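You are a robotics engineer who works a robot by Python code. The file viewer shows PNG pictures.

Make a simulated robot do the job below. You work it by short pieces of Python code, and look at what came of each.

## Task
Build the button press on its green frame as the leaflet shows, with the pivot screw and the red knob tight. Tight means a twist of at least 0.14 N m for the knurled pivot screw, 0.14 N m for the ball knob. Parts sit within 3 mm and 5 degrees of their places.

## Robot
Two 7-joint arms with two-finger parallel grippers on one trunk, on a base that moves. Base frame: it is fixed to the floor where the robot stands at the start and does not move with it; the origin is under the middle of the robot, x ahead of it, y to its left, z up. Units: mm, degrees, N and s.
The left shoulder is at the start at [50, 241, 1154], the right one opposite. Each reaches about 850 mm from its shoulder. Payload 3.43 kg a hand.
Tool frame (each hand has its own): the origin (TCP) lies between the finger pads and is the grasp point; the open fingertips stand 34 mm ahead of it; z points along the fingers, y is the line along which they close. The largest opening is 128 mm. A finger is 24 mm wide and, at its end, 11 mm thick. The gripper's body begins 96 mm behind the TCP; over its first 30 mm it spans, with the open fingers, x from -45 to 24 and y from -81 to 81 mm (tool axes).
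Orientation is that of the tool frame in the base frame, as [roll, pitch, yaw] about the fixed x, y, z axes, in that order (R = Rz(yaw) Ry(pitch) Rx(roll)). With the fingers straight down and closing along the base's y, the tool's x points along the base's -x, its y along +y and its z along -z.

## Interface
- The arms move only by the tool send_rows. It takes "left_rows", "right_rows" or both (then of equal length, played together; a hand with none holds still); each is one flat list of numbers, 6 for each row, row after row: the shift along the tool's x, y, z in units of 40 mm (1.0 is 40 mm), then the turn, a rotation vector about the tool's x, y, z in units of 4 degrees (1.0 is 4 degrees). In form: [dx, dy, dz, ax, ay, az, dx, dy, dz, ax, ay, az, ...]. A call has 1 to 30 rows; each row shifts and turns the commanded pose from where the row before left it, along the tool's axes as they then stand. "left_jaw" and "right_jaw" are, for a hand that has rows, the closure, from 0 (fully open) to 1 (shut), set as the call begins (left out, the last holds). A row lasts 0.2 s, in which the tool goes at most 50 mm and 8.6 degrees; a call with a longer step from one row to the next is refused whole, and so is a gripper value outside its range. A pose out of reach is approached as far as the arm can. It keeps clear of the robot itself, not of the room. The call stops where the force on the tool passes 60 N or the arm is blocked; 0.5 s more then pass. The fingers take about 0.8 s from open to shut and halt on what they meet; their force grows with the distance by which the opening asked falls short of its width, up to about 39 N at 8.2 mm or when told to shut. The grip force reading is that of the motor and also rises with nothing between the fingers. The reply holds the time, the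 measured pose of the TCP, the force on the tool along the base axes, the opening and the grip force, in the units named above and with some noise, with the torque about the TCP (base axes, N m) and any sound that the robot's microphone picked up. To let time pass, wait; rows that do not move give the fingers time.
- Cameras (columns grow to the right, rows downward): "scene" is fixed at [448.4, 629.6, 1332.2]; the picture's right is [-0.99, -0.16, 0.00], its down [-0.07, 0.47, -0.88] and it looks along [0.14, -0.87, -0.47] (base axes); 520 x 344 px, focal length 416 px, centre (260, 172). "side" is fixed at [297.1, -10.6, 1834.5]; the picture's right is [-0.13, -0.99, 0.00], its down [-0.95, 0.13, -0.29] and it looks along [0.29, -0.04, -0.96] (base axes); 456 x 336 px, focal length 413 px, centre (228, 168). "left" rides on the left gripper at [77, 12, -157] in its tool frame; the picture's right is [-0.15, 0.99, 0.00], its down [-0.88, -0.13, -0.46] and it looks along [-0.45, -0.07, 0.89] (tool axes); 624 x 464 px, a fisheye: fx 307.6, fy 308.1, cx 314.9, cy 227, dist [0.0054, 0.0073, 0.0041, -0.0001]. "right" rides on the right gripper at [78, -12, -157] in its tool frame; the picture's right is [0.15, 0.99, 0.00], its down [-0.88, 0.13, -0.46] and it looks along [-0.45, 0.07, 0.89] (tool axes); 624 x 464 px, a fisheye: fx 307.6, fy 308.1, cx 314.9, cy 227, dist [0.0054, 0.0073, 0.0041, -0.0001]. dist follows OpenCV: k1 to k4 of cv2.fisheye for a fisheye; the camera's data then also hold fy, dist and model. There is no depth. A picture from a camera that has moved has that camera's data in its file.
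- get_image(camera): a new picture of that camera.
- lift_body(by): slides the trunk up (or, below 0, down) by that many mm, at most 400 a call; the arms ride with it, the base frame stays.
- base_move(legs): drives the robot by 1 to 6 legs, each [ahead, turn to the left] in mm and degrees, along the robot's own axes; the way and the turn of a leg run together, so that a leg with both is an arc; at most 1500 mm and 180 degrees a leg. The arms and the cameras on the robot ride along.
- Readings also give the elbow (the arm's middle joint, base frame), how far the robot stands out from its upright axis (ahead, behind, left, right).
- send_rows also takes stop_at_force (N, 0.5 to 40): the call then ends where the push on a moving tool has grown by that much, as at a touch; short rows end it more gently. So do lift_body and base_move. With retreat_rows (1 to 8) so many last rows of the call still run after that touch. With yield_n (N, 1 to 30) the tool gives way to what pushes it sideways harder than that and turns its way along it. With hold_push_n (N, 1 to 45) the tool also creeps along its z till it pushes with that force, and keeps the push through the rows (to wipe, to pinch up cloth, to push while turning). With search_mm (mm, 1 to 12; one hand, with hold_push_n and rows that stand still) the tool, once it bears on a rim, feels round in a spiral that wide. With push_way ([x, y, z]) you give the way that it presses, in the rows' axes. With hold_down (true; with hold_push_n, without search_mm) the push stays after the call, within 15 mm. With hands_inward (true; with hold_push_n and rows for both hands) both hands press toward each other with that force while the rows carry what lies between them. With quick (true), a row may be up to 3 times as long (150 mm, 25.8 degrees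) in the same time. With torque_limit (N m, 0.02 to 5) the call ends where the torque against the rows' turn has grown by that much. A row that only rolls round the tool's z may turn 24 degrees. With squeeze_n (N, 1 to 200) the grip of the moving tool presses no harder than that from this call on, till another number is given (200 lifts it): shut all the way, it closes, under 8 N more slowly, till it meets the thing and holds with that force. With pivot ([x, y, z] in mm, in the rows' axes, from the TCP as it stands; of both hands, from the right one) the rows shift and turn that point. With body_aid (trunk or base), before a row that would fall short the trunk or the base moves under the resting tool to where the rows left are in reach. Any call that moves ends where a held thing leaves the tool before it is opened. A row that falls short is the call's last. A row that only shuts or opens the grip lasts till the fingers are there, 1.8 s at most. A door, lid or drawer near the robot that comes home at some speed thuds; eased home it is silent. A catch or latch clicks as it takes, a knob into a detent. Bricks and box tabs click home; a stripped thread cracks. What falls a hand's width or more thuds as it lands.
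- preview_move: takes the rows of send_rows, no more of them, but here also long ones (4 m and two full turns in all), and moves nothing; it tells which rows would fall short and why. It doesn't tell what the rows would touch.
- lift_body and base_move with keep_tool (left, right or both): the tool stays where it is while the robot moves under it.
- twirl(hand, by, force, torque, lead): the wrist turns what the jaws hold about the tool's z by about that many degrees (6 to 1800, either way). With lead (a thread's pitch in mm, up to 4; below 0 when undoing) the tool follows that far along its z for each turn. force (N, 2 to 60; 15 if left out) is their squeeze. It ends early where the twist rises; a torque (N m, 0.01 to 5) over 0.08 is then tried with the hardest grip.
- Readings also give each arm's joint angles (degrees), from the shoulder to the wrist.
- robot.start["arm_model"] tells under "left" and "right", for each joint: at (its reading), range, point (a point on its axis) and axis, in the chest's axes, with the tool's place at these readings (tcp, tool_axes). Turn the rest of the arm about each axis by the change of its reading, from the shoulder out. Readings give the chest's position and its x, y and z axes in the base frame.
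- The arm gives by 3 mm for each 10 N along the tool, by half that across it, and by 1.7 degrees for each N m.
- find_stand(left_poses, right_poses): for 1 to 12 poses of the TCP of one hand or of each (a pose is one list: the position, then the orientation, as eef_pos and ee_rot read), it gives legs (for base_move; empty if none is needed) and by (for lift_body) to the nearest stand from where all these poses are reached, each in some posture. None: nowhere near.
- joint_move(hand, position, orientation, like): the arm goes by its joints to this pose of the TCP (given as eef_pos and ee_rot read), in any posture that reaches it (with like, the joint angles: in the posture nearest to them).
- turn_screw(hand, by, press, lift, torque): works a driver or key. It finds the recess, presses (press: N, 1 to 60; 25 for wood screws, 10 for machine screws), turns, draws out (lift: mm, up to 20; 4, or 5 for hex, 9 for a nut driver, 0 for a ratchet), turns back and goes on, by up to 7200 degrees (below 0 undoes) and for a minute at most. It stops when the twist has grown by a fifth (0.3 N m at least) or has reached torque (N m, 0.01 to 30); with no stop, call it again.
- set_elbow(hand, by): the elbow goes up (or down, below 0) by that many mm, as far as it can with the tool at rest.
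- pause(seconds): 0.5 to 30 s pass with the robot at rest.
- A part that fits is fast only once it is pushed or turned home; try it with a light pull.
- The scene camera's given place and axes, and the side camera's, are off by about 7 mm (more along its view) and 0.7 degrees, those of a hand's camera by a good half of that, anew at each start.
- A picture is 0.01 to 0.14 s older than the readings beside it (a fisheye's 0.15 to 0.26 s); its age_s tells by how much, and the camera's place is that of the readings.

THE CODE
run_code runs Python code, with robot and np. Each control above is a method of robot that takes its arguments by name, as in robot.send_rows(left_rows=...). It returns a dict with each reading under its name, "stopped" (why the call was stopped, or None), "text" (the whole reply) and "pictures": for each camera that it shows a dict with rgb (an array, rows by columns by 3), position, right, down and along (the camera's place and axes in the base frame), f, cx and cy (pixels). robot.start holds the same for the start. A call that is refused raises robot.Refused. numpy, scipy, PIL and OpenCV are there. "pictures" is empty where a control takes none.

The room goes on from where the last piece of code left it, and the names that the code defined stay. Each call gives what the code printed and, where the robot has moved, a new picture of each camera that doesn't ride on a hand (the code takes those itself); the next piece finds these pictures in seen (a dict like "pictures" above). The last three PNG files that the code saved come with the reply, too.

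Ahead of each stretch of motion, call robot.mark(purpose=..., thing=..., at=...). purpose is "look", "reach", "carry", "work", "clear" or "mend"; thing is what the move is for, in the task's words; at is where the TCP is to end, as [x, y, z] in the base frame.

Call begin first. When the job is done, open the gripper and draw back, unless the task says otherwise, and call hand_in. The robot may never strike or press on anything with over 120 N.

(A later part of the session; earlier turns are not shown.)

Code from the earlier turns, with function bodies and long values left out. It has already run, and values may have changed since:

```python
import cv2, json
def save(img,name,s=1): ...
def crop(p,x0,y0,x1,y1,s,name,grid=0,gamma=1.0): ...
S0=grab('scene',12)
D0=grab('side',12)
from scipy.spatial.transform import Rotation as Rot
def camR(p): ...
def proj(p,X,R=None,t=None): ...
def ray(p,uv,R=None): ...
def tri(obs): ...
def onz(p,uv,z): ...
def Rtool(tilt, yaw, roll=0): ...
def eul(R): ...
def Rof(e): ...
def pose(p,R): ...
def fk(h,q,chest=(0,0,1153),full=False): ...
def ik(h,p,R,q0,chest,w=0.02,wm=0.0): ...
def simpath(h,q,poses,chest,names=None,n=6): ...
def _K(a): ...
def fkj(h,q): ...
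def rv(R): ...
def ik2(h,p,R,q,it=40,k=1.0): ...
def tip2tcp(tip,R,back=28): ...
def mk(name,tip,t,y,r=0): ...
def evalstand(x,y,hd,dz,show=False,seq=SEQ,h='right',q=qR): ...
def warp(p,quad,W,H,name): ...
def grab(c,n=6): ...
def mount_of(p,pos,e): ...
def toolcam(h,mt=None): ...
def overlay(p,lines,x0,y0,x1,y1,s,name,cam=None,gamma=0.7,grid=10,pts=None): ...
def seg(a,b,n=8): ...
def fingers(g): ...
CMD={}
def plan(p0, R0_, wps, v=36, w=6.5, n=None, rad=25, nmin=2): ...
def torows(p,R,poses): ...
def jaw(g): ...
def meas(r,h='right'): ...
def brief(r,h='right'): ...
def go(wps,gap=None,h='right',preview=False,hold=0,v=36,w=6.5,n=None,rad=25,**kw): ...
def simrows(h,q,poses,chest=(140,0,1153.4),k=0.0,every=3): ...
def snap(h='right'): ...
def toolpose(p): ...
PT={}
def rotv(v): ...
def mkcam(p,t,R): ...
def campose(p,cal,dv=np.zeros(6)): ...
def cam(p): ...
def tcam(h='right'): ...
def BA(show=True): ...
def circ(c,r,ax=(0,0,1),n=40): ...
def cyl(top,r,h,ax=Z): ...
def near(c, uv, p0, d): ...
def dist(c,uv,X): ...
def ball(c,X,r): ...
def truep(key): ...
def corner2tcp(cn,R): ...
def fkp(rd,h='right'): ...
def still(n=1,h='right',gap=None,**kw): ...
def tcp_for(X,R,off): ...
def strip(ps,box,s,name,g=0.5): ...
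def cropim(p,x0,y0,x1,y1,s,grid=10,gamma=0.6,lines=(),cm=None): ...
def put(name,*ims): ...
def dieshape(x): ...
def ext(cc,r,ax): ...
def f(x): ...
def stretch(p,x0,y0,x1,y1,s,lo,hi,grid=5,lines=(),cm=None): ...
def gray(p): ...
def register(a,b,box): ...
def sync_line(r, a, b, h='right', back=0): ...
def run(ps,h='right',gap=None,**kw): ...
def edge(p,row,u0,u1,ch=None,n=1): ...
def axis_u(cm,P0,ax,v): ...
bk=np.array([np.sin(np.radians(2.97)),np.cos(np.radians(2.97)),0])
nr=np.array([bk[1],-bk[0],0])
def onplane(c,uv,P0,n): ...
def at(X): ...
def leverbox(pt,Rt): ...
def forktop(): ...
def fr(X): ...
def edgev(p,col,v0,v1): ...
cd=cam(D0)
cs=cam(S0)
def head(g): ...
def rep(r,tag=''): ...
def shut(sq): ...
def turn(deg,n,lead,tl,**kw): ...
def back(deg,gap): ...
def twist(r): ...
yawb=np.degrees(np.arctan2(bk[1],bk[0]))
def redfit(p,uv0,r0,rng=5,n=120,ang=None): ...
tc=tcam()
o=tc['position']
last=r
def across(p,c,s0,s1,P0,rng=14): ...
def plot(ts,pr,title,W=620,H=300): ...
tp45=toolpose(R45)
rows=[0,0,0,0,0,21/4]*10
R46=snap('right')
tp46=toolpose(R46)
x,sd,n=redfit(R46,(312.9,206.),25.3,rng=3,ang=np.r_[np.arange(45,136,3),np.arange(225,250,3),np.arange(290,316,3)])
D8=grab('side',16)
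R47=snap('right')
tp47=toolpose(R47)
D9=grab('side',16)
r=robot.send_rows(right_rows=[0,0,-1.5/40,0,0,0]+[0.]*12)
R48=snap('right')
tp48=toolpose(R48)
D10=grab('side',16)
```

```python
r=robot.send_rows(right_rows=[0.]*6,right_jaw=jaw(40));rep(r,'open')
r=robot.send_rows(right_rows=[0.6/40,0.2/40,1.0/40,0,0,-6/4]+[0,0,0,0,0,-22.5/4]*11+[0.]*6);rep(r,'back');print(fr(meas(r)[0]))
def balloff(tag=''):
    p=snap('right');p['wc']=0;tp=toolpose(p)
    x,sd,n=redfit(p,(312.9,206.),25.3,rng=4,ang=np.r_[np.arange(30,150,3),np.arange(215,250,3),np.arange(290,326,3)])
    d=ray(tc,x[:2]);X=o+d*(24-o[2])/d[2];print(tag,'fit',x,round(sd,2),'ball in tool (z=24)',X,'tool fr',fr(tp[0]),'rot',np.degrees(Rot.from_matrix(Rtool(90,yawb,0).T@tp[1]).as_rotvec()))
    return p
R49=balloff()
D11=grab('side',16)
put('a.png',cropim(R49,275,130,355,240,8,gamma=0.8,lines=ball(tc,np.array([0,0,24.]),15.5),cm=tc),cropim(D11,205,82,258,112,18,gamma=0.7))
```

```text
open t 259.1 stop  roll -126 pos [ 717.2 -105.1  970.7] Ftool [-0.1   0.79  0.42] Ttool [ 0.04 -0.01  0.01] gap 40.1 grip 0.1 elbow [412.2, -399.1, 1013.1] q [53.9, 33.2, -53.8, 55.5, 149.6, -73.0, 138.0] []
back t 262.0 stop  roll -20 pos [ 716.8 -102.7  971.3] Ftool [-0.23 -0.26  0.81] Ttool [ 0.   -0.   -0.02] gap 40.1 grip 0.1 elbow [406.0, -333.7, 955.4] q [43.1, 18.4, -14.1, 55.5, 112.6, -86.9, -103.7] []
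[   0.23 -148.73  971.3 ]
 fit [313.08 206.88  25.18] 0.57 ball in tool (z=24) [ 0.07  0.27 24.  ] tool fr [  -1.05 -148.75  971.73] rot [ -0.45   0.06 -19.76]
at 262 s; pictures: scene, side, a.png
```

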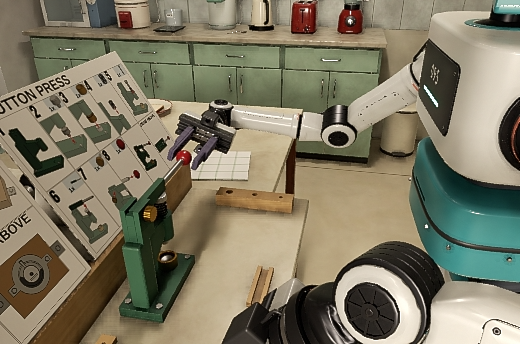

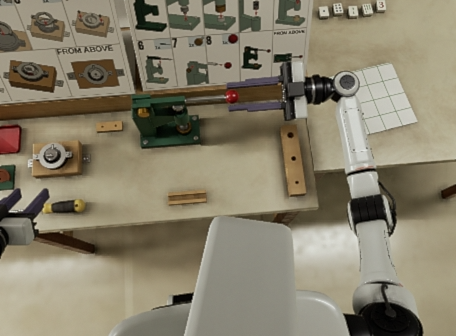

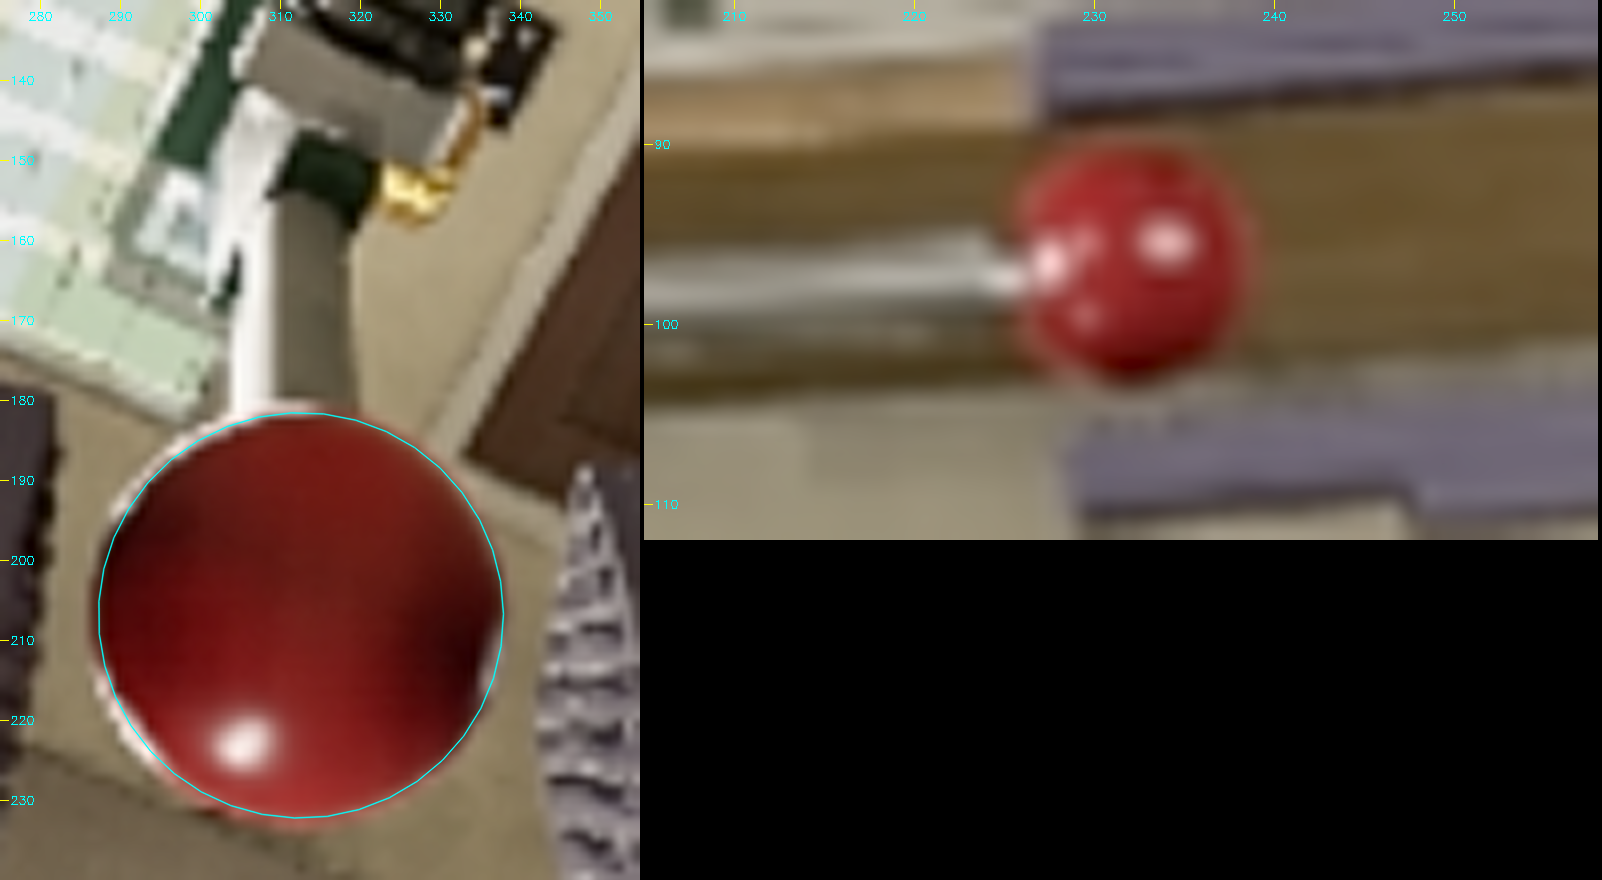

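```python
def stroke(deg=240,sq=22,tl=0.12):
    r=shut(sq);n=int(np.ceil(deg/22))
    r=robot.send_rows(right_rows=[0,0,1.25*deg/360/n/40,0,0,deg/n/4]*n,torque_limit=tl);rep(r,'turn');print('   ',fr(meas(r)[0]))
    F=np.linalg.norm(r['right_wrist_force'])
    return r,bool(r['stopped']) or twist(r)<-0.11 or F>9
def unwind(deg=240):
    r=robot.send_rows(right_rows=[0.]*6,right_jaw=jaw(39));n=int(np.ceil(deg/23))
    r=robot.send_rows(right_rows=[0,0,0,0,0,-deg/n/4]*n);rep(r,'back');return r
for i in range(2):
    r,stop=stroke()
    if stop: break
    r=unwind()
    if r['right_elbow'][2]<930: break
R50=balloff()
D12=grab('side',16)
put('a.png',cropim(R50,275,130,355,240,8,gamma=0.8,lines=ball(tc,np.array([0,0,24.]),15.5),cm=tc),cropim(D12,205,82,258,112,18,gamma=0.7))
```

```text
shut t 263.2 stop  roll -19 pos [ 717.2 -102.6  971.3] Ftool [-0.37  0.45  0.97] Ttool [ 0.05 -0.04 -0.01] gap 29.9 grip 18.8 elbow [404.8, -336.4, 955.4] q [42.9, 18.5, -14.0, 55.8, 112.6, -86.6, -103.2] []
turn t 265.9 stop  roll -139 pos [ 717.1 -103.3  971.5] Ftool [0.93 0.77 0.26] Ttool [-0.    0.03 -0.02] gap 29.9 grip 18.6 elbow [408.5, -381.7, 997.2] q [49.9, 29.8, -42.7, 55.3, 139.2, -75.7, 128.8] []
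    [   0.56 -149.31  971.5 ]
back t 269.5 stop  roll -20 pos [ 716.7 -103.   972.3] Ftool [-0.14 -0.18 -0.5 ] Ttool [-0.02 -0.01  0.01] gap 39.0 grip 0.0 elbow [405.7, -336.0, 957.8] q [43.0, 18.8, -14.7, 55.9, 113.1, -86.2, -103.4] []
shut t 270.6 stop  roll -20 pos [ 716.7 -103.   972.4] Ftool [0.01 0.26 0.89] Ttool [ 0.01 -0.01  0.01] gap 30.2 grip 19.1 elbow [405.7, -336.0, 957.8] q [43.0, 18.8, -14.7, 55.9, 113.1, -86.2, -103.4] []
turn t 273.2 stop  roll -139 pos [ 717.1 -101.1  971.9] Ftool [ 0.21 -0.83 -0.23] Ttool [ 0.    0.05 -0.03] gap 30.2 grip 18.8 elbow [408.5, -385.9, 995.0] q [49.7, 30.0, -42.5, 56.0, 139.2, -75.3, 128.9] []
    [   0.45 -147.11  971.9 ]
back t 276.7 stop  roll -20 pos [ 716.7 -100.9  971.6] Ftool [-0.05 -0.76  0.13] Ttool [ 0.03  0.03 -0.02] gap 39.4 grip 0.0 elbow [404.8, -335.8, 958.8] q [43.0, 18.2, -14.0, 55.5, 112.5, -86.7, -103.7] []
 fit [313.9  206.51  25.28] 0.62 ball in tool (z=24) [ 0.38  0.73 24.  ] tool fr [  -0.12 -147.57  971.77] rot [ -0.35  -0.08 -19.85]
at 277 s; pictures: scene, side, a.png
```

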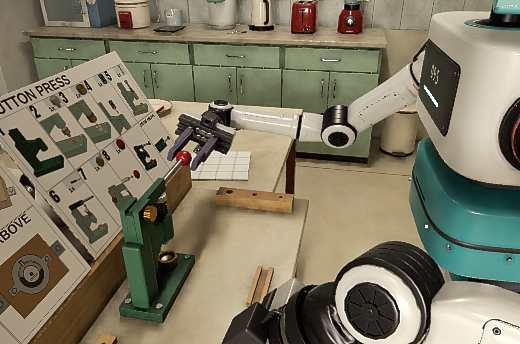

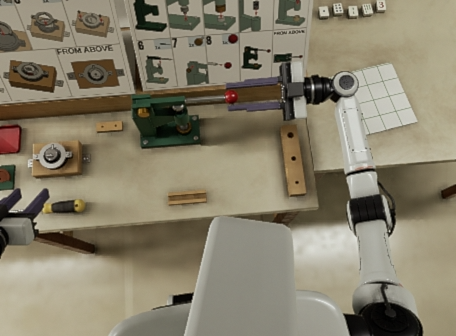

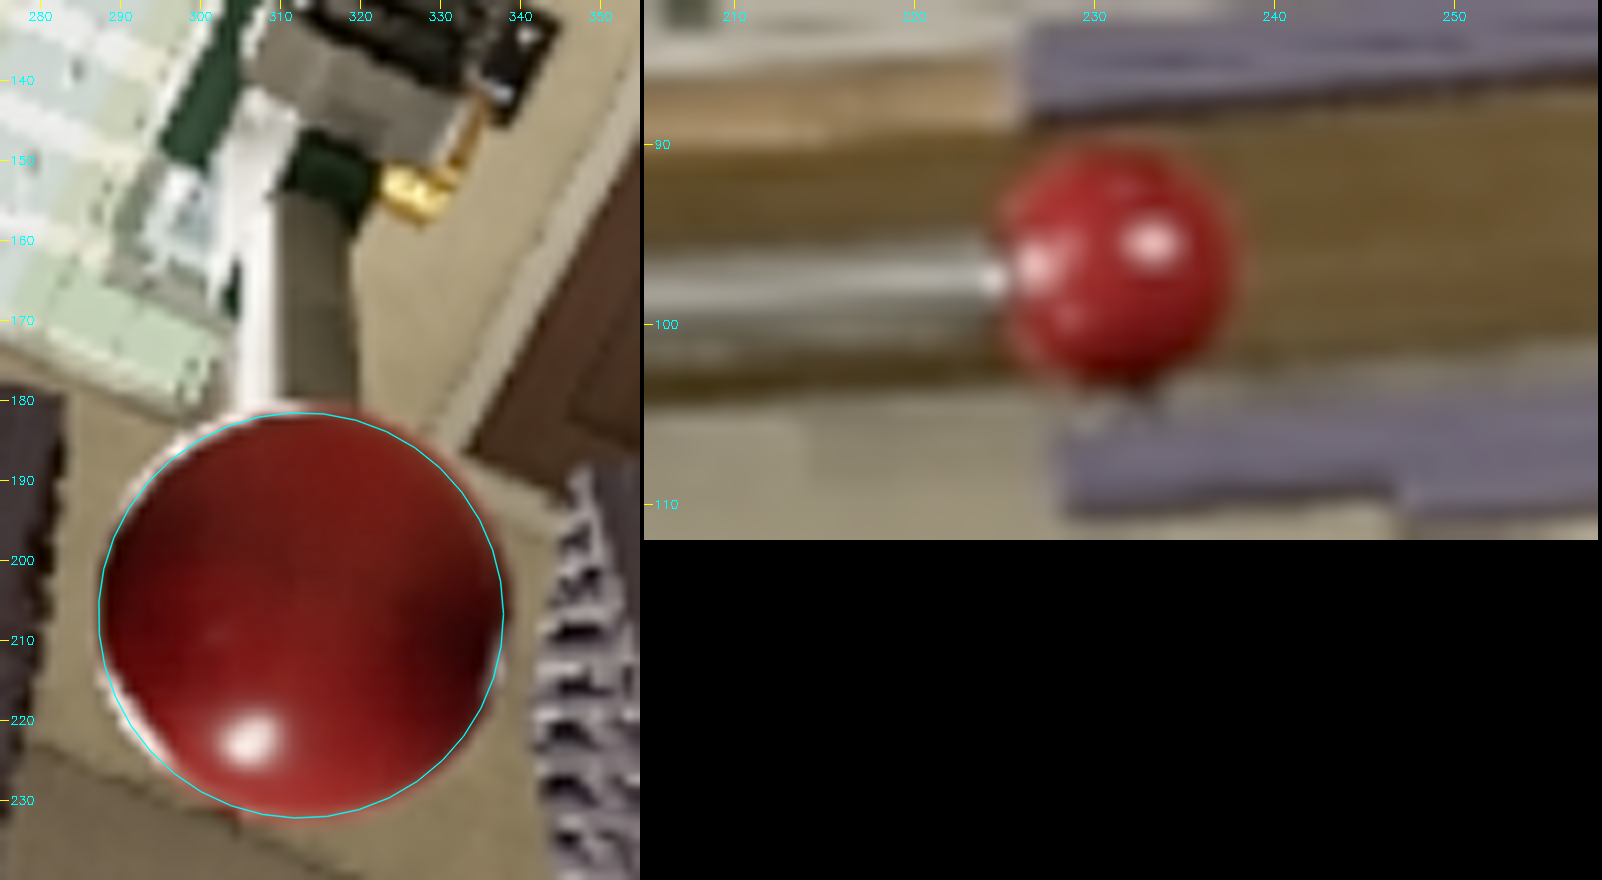

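```python
for i in range(4):
    r,stop=stroke()
    if stop: break
    r=unwind()
    if r['right_elbow'][2]<930: break
print(i,stop,r['stopped'])
R51=balloff()
D13=grab('side',16)
put('a.png',cropim(R51,275,130,355,240,8,gamma=0.8,lines=ball(tc,np.array([0,0,24.]),15.5),cm=tc),cropim(D13,205,82,258,112,18,gamma=0.7))
```

```text
shut t 277.6 stop  roll -19 pos [ 717.1 -100.9  971.8] Ftool [ 0.27  0.13 -1.4 ] Ttool [0.04 0.03 0.01] gap 30.0 grip 19.1 elbow [404.8, -335.8, 958.8] q [43.1, 18.3, -14.1, 55.6, 112.5, -86.6, -103.3] []
turn t 280.3 stop  roll -139 pos [ 717.1 -100.6  972.1] Ftool [-0.21 -0.39  0.68] Ttool [-0.02 -0.01  0.01] gap 29.7 grip 22.7 elbow [407.3, -382.8, 992.6] q [49.3, 29.4, -41.5, 55.7, 138.2, -75.6, 129.4] []
    [   0.42 -146.61  972.1 ]
back t 283.6 stop  roll -20 pos [ 717.9 -100.4  971.1] Ftool [-0.2  -0.04  0.6 ] Ttool [-0.01 -0.01  0.02] gap 38.7 grip 0.0 elbow [404.6, -330.1, 957.6] q [42.8, 17.8, -13.3, 55.9, 111.6, -86.7, -103.3] []
shut t 284.8 stop  roll -20 pos [ 717.9 -100.2  971.3] Ftool [ 0.71 -0.19 -0.28] Ttool [-0.02 -0.    0.04] gap 30.1 grip 19.3 elbow [404.6, -330.1, 957.6] q [42.8, 17.9, -13.4, 56.0, 111.6, -86.6, -103.1] []
turn t 287.6 stop  roll -140 pos [717.6 -98.8 971.5] Ftool [ 1.36 -0.42  0.72] Ttool [-0.01  0.02 -0.03] gap 30.1 grip 19.1 elbow [410.6, -382.7, 991.9] q [49.6, 29.6, -41.7, 56.2, 138.2, -75.3, 129.4] []
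    [   0.83 -144.79  971.5 ]
back t 291.2 stop  roll -20 pos [715.5 -99.9 970.7] Ftool [ 0.86  0.27 -0.7 ] Ttool [ 0.04 -0.03 -0.04] gap 38.6 grip 0.1 elbow [403.6, -333.3, 955.1] q [43.1, 18.0, -14.1, 55.6, 112.5, -86.5, -103.5] []
shut t 292.3 stop  roll -20 pos [ 715.5 -100.1  970.6] Ftool [-0.06 -0.14 -0.2 ] Ttool [-0.04 -0.01 -0.  ] gap 29.6 grip 19.4 elbow [403.6, -333.3, 955.1] q [43.0, 18.1, -14.1, 55.6, 112.5, -86.5, -103.5] []
turn t 295.1 stop stopped in row 11 (right hand): the torque grew by the amount asked; the commanded pose is now the measured on roll -158 pos [716.9 -98.5 971.6] Ftool [ 0.65 -1.34 -0.05] Ttool [0.05 0.02 0.2 ] gap 29.6 grip 19.3 elbow [410.1, -376.2, 985.8] q [48.3, 28.1, -37.7, 56.0, 134.8, -76.5, 112.0] []
    [   0.11 -144.53  971.6 ]
2 True stopped in row 11 (right hand): the torque grew by the amount asked; the commanded pose is now the measured one
 fit [312.48 206.85  25.44] 1.26 ball in tool (z=24) [ 0.03 -0.09 24.  ] tool fr [  -0.11 -145.32  972.1 ] rot [   0.01   -0.37 -158.16]
at 295 s; pictures: scene, side, a.png
```

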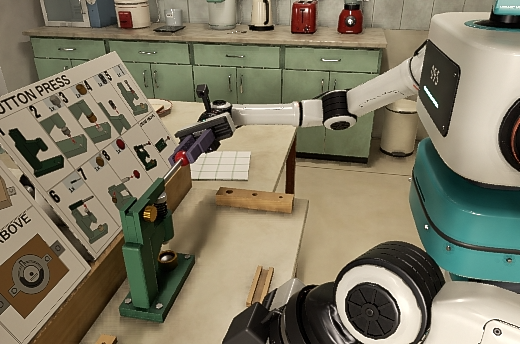

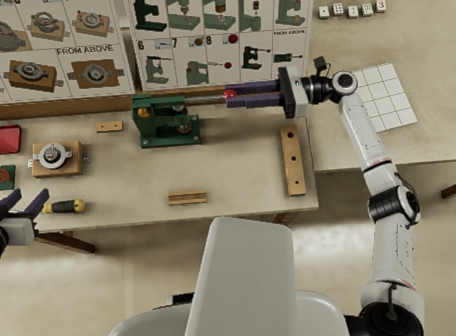

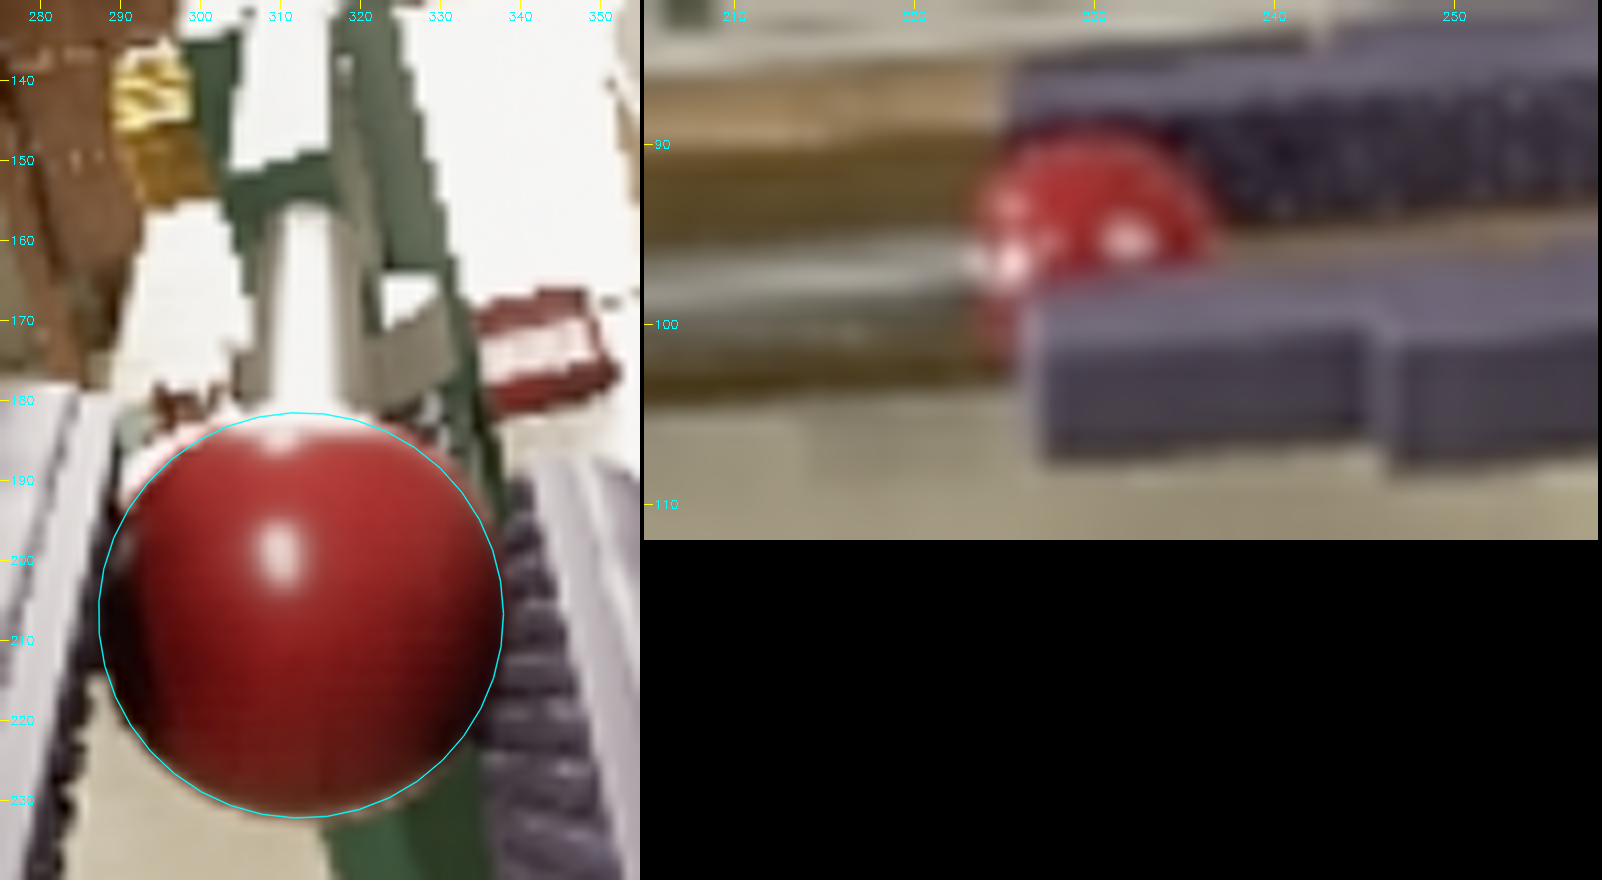

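```python
r=shut(200);tw=twist(r);tot=0
for i in range(7):
    dg=float(np.clip((tw+0.29)/0.055,1.5,6))
    n=int(np.ceil(dg/1.5))
    r=robot.send_rows(right_rows=[0,0,0,0,0,dg/n/4]*n+[0.]*12);rep(r,'t');tw=twist(r);tot+=dg;print('  step',round(dg,1),'tot',round(tot,1),'twist',round(tw,3))
    if tw<-0.245 or r['stopped']: break
```

```text
shut t 296.0 stop  roll -158 pos [717.4 -98.5 971.6] Ftool [-0.94 -2.38 -0.82] Ttool [ 0.06 -0.04  0.22] gap 29.6 grip 37.7 elbow [407.5, -376.1, 983.8] q [48.5, 27.9, -37.7, 55.6, 134.8, -76.8, 111.8] []
t t 297.3 stop  roll -153 pos [718.4 -98.7 972.9] Ftool [ 0.27 -0.36 -0.11] Ttool [-0.01 -0.   -0.01] gap 29.5 grip 37.6 elbow [410.8, -375.9, 985.6] q [48.6, 28.1, -38.3, 55.5, 135.4, -76.6, 116.8] []
  step 6.0 tot 6.0 twist -0.01
t t 298.6 stop  roll -148 pos [717.2 -99.  972.3] Ftool [-0.91 -0.51  0.25] Ttool [-0.09 -0.03 -0.28] gap 29.5 grip 37.3 elbow [406.6, -376.0, 988.1] q [48.5, 28.5, -38.7, 56.1, 135.9, -76.0, 121.6] []
  step 5.1 tot 11.1 twist -0.285
at 299 s; pictures: scene, side
```

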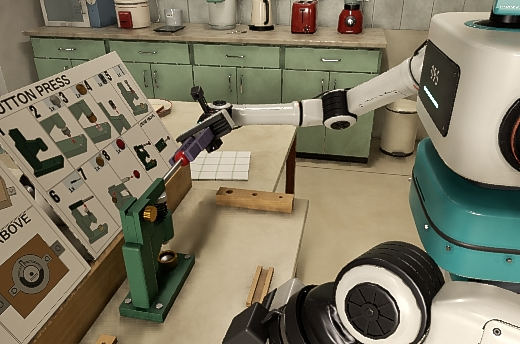

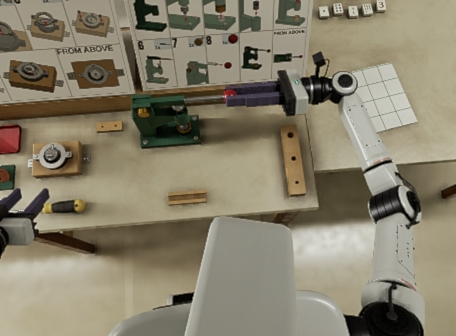

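```python
pm,Rm=meas(last);CMD['right']=(pm,Rm)
Rend=Rtool(82,yawb-12,185)
wps=[(pm-45*bk,Rm),(pm-95*bk-60*nr+np.array([0,0,18.]),Rend)]
print(go(wps,preview=True))
robot.mark(purpose="clear",thing="red ball knob",at=[float(x) for x in wps[-1][0]])
r=still(1,gap=60)
r=go(wps,v=26,hold=2)
R52=snap('right');R52['wc']=0;c52=cam(R52)
DF=grab('side',24);SF=grab('scene',24)
put('a.png',cropim(R52,0,0,624,464,2,grid=50,gamma=1.0))
put('b.png',cropim(SF,105,140,215,330,5,gamma=0.7,grid=20),cropim(DF,120,80,250,160,10,gamma=0.7))
```

```text
every row is in reach
right t 299.6 stop None pos [717.2 -98.9 972.2] meas-cmd [ 0.   0.1 -0.1] [-0.08  0.51  0.23] F [0.3, -0.6, -0.5] T [-0.01, -0.02, -0.01] gap 59.7 grip 0.1 q [48.5, 28.5, -38.8, 56.2, 135.9, -75.9, 122.2] chest [138.6, 0.1, 1159.9]
{"right joints allow a turn about the tool's z of": [60.0, -300.0]}
right t 301.7 stop None pos [ 653.4 -191.   989.5] meas-cmd [ 1.04 -0.24 -0.8 ] [ 0.1   0.33 -0.  ] F [-1.5, -0.1, -0.4] T [0.01, -0.01, 0.02] gap 59.7 grip 0.2 q [29.7, 52.6, -26.3, 90.0, 134.1, -61.3, 109.1] chest [139.4, 0.3, 1153.1]
{"right joints allow a turn about the tool's z of": [80.0, -290.0]}
at 302 s; pictures: scene, side, a.png, b.png
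```

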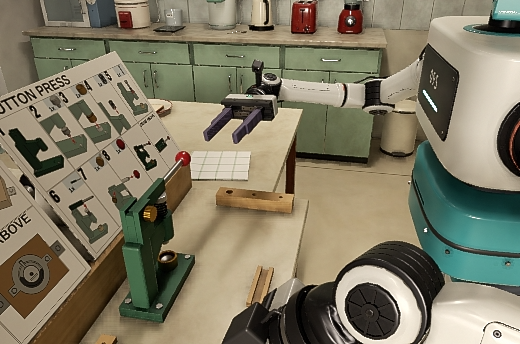

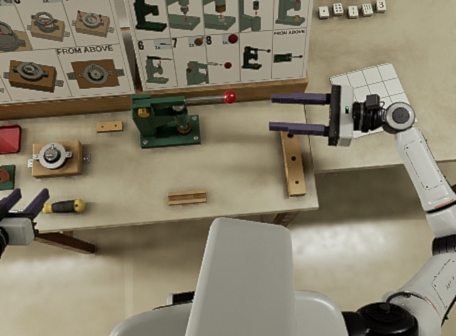

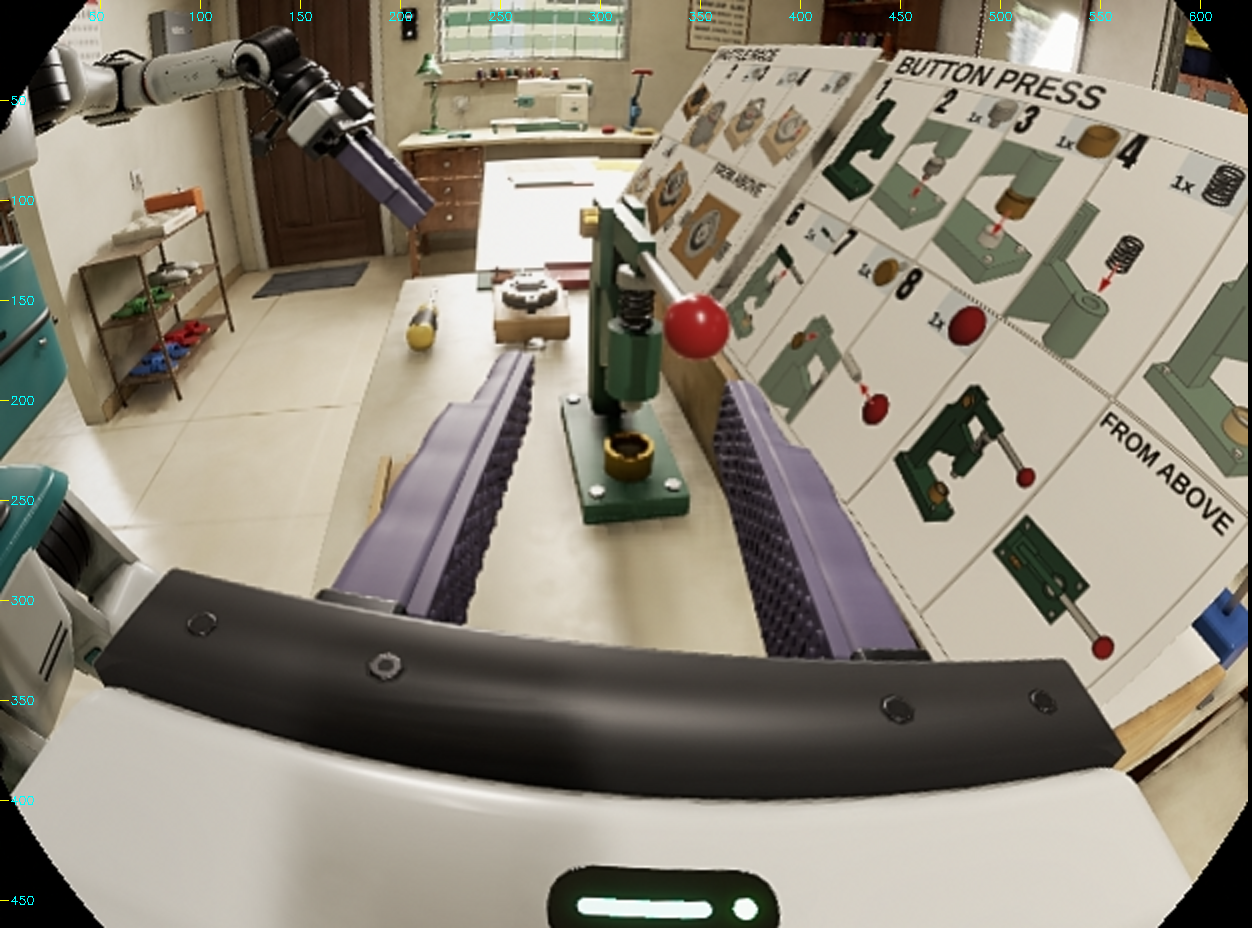

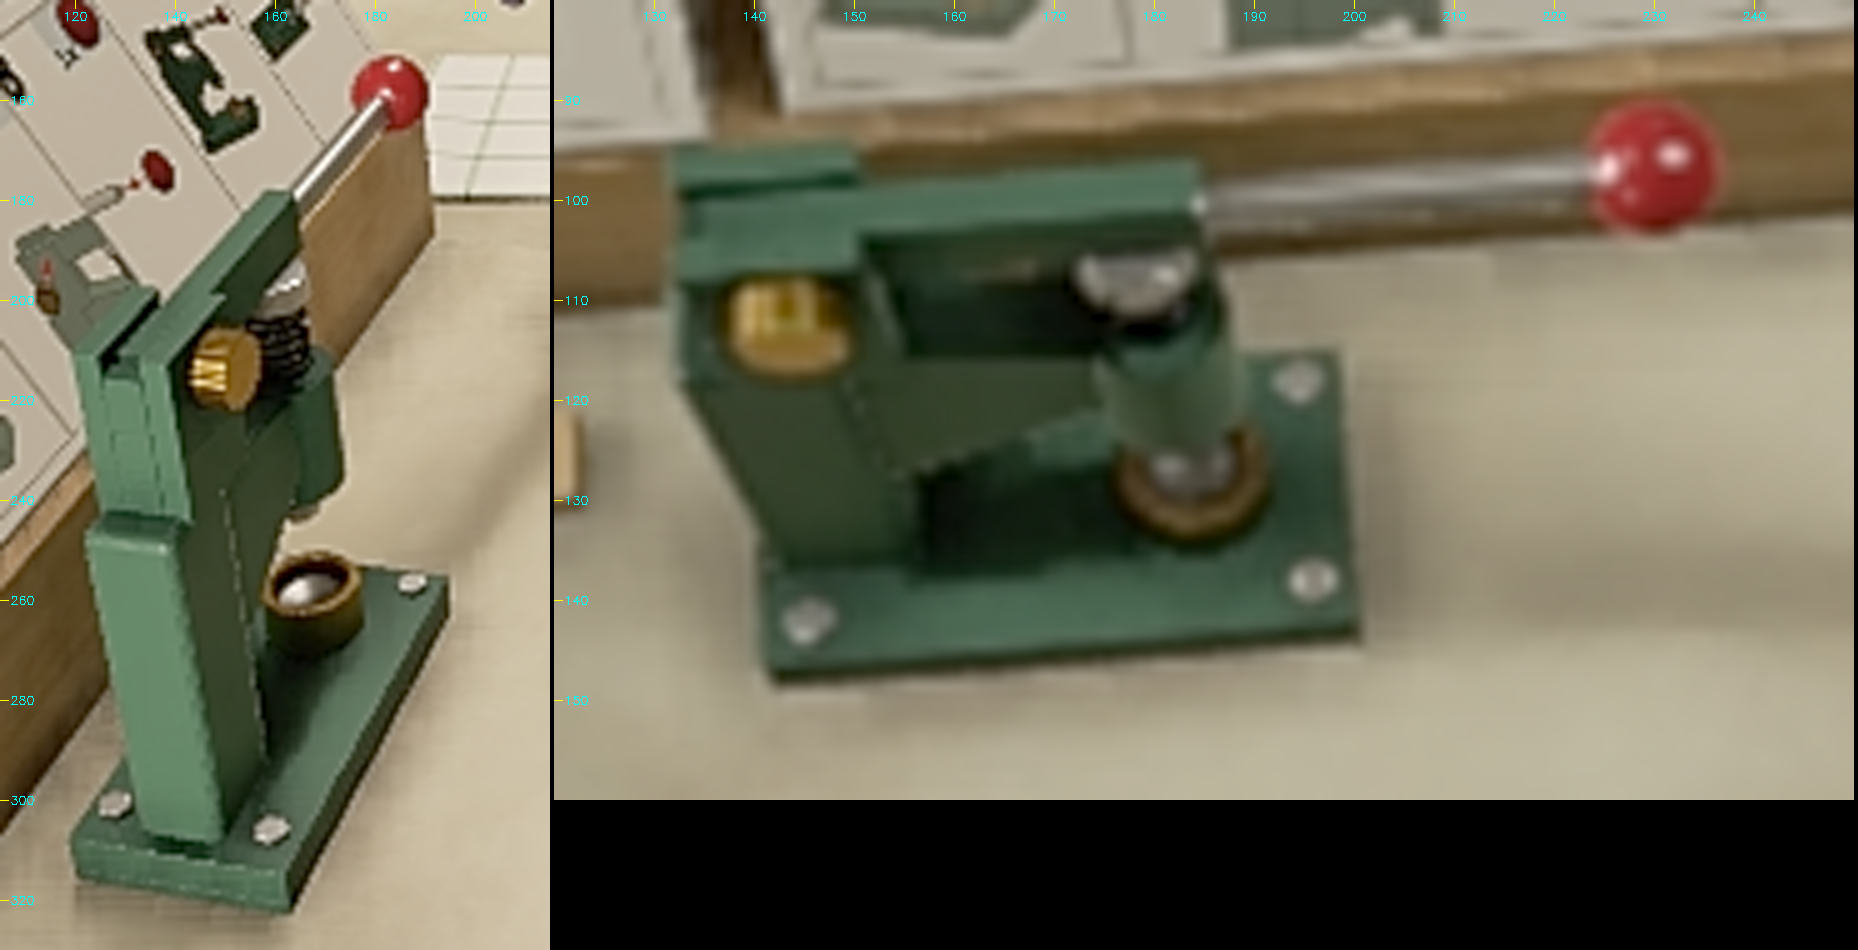

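```python
g=PT['guide'];sl=PT['sleeve4']
xb,sd,n=redfit(R52,(348.5,163),16,rng=3);print(xb,sd)
Xb=tri([(c52,xb[:2]),(cd,(230.0,96.6)),(cs,(183.1,158.6))]);print('ball',Xb,fr(Xb),'pivot z',PT['piv'][2],'lever tilt',np.degrees(np.arctan2(Xb[2]-PT['piv'][2],77.2-fr(Xb)[1])))
L=cyl(np.array([g[0],g[1],sl[2]]),18,21)+ball(c52,Xb,15.5)
put('a.png',cropim(R52,270,90,375,270,5,gamma=0.8,grid=20),cropim(R52,270,90,375,270,5,gamma=0.8,grid=20,lines=L,cm=c52),cropim(R52,435,180,565,340,5,gamma=0.8,grid=20))
up=lambda p,s:cv2.resize(p['rgb'],None,fx=s,fy=s,interpolation=cv2.INTER_CUBIC)
put('b.png',up(D0,2),up(DF,2))
put('c.png',up(S0,1.8),up(SF,1.8))
```

```text
[348.39 164.11  15.8 ] 0.6511328557040595
ball [718.74 -75.55 971.81] [   0.76 -121.51  971.81] pivot z 971.8006593977398 lever tilt 0.0033608740636211216
at 302 s; pictures: a.png, b.png, c.png
```

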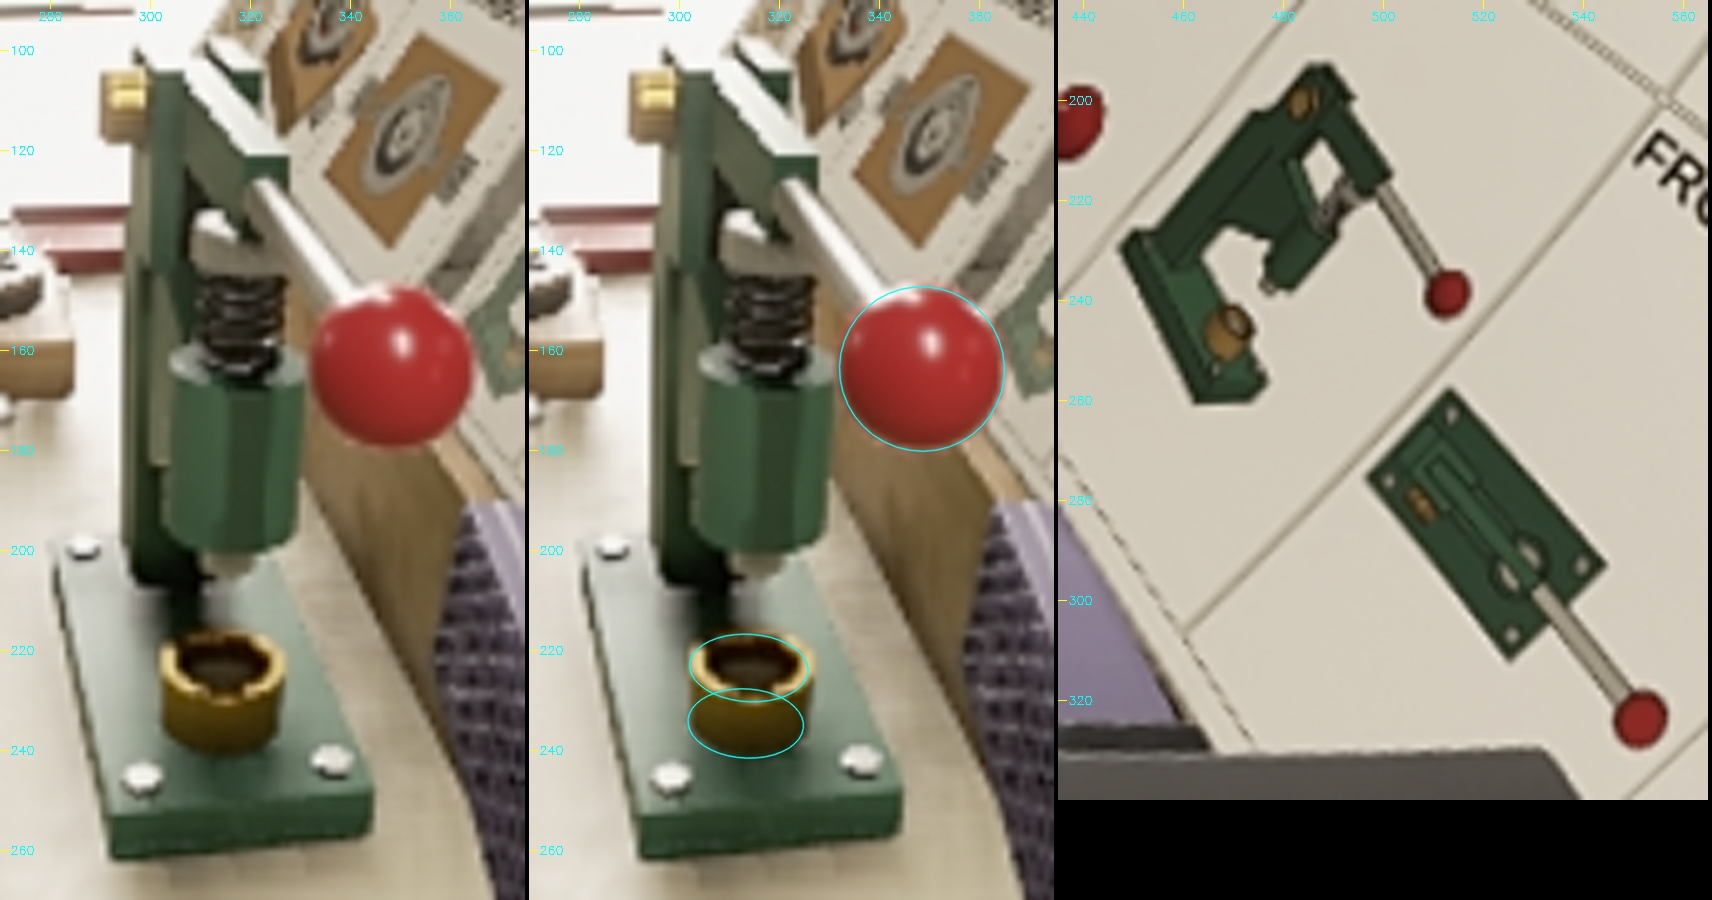

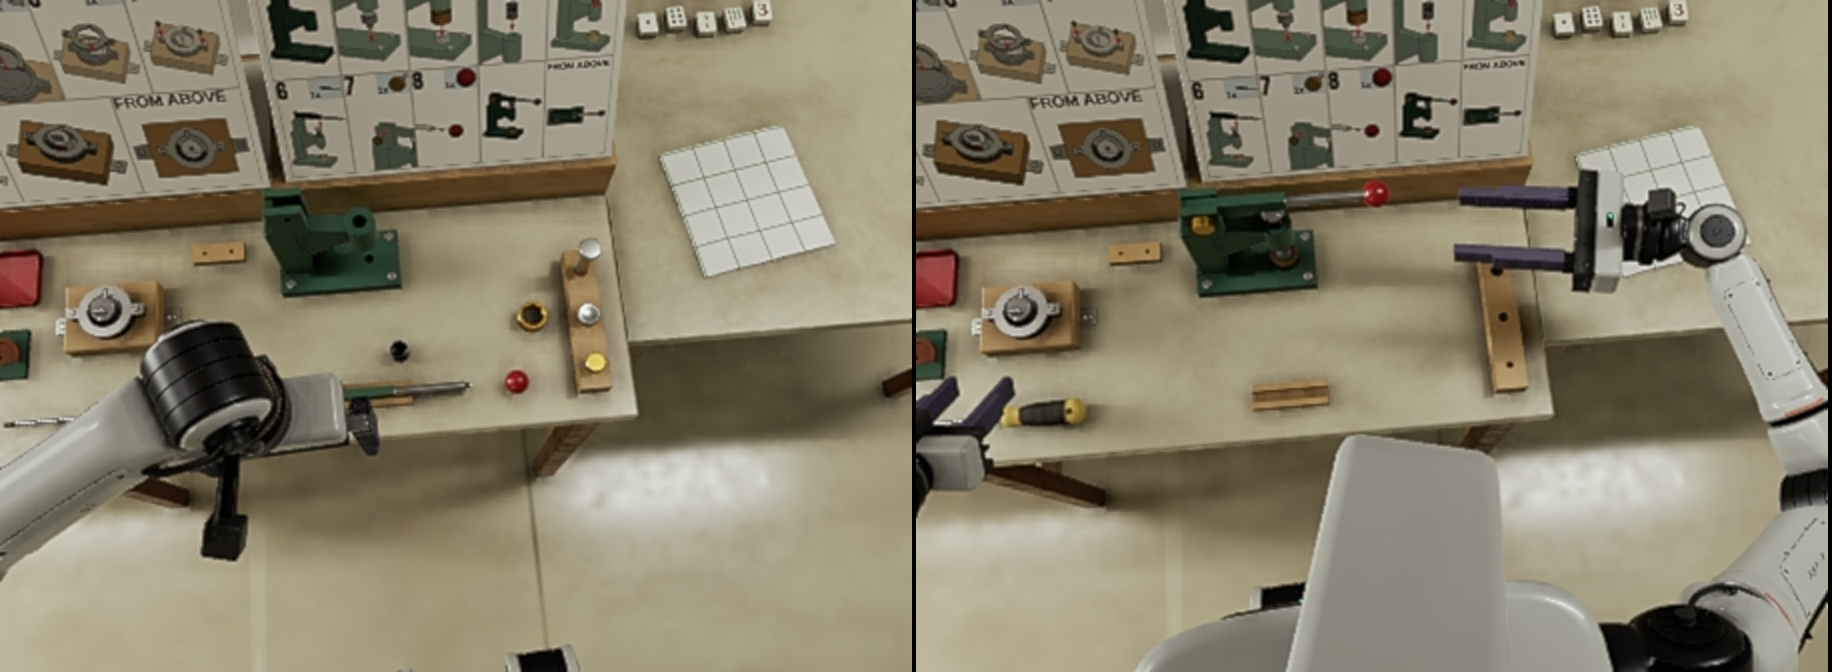

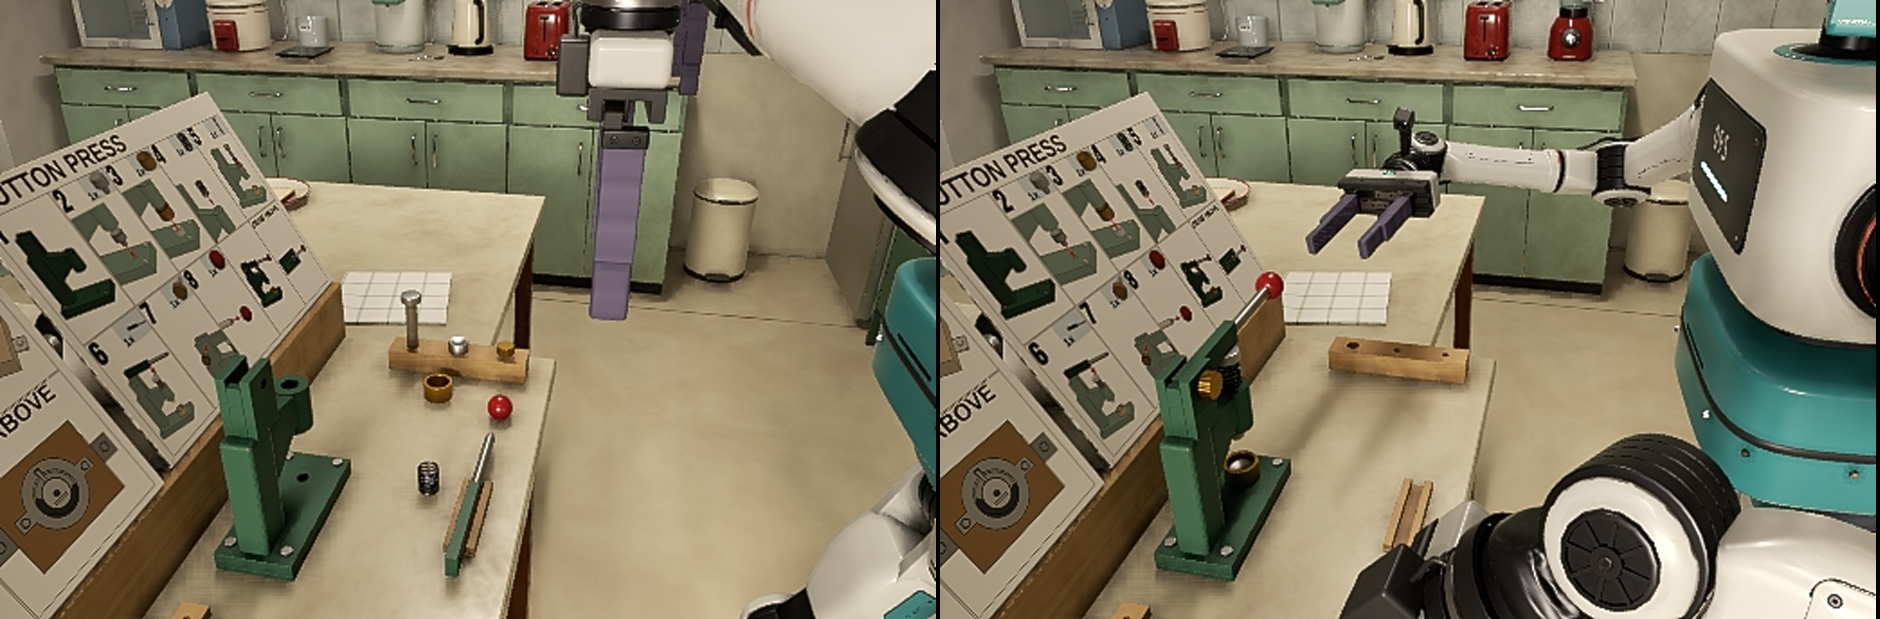

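Request:
hand_in()

```text
Handed in.
```

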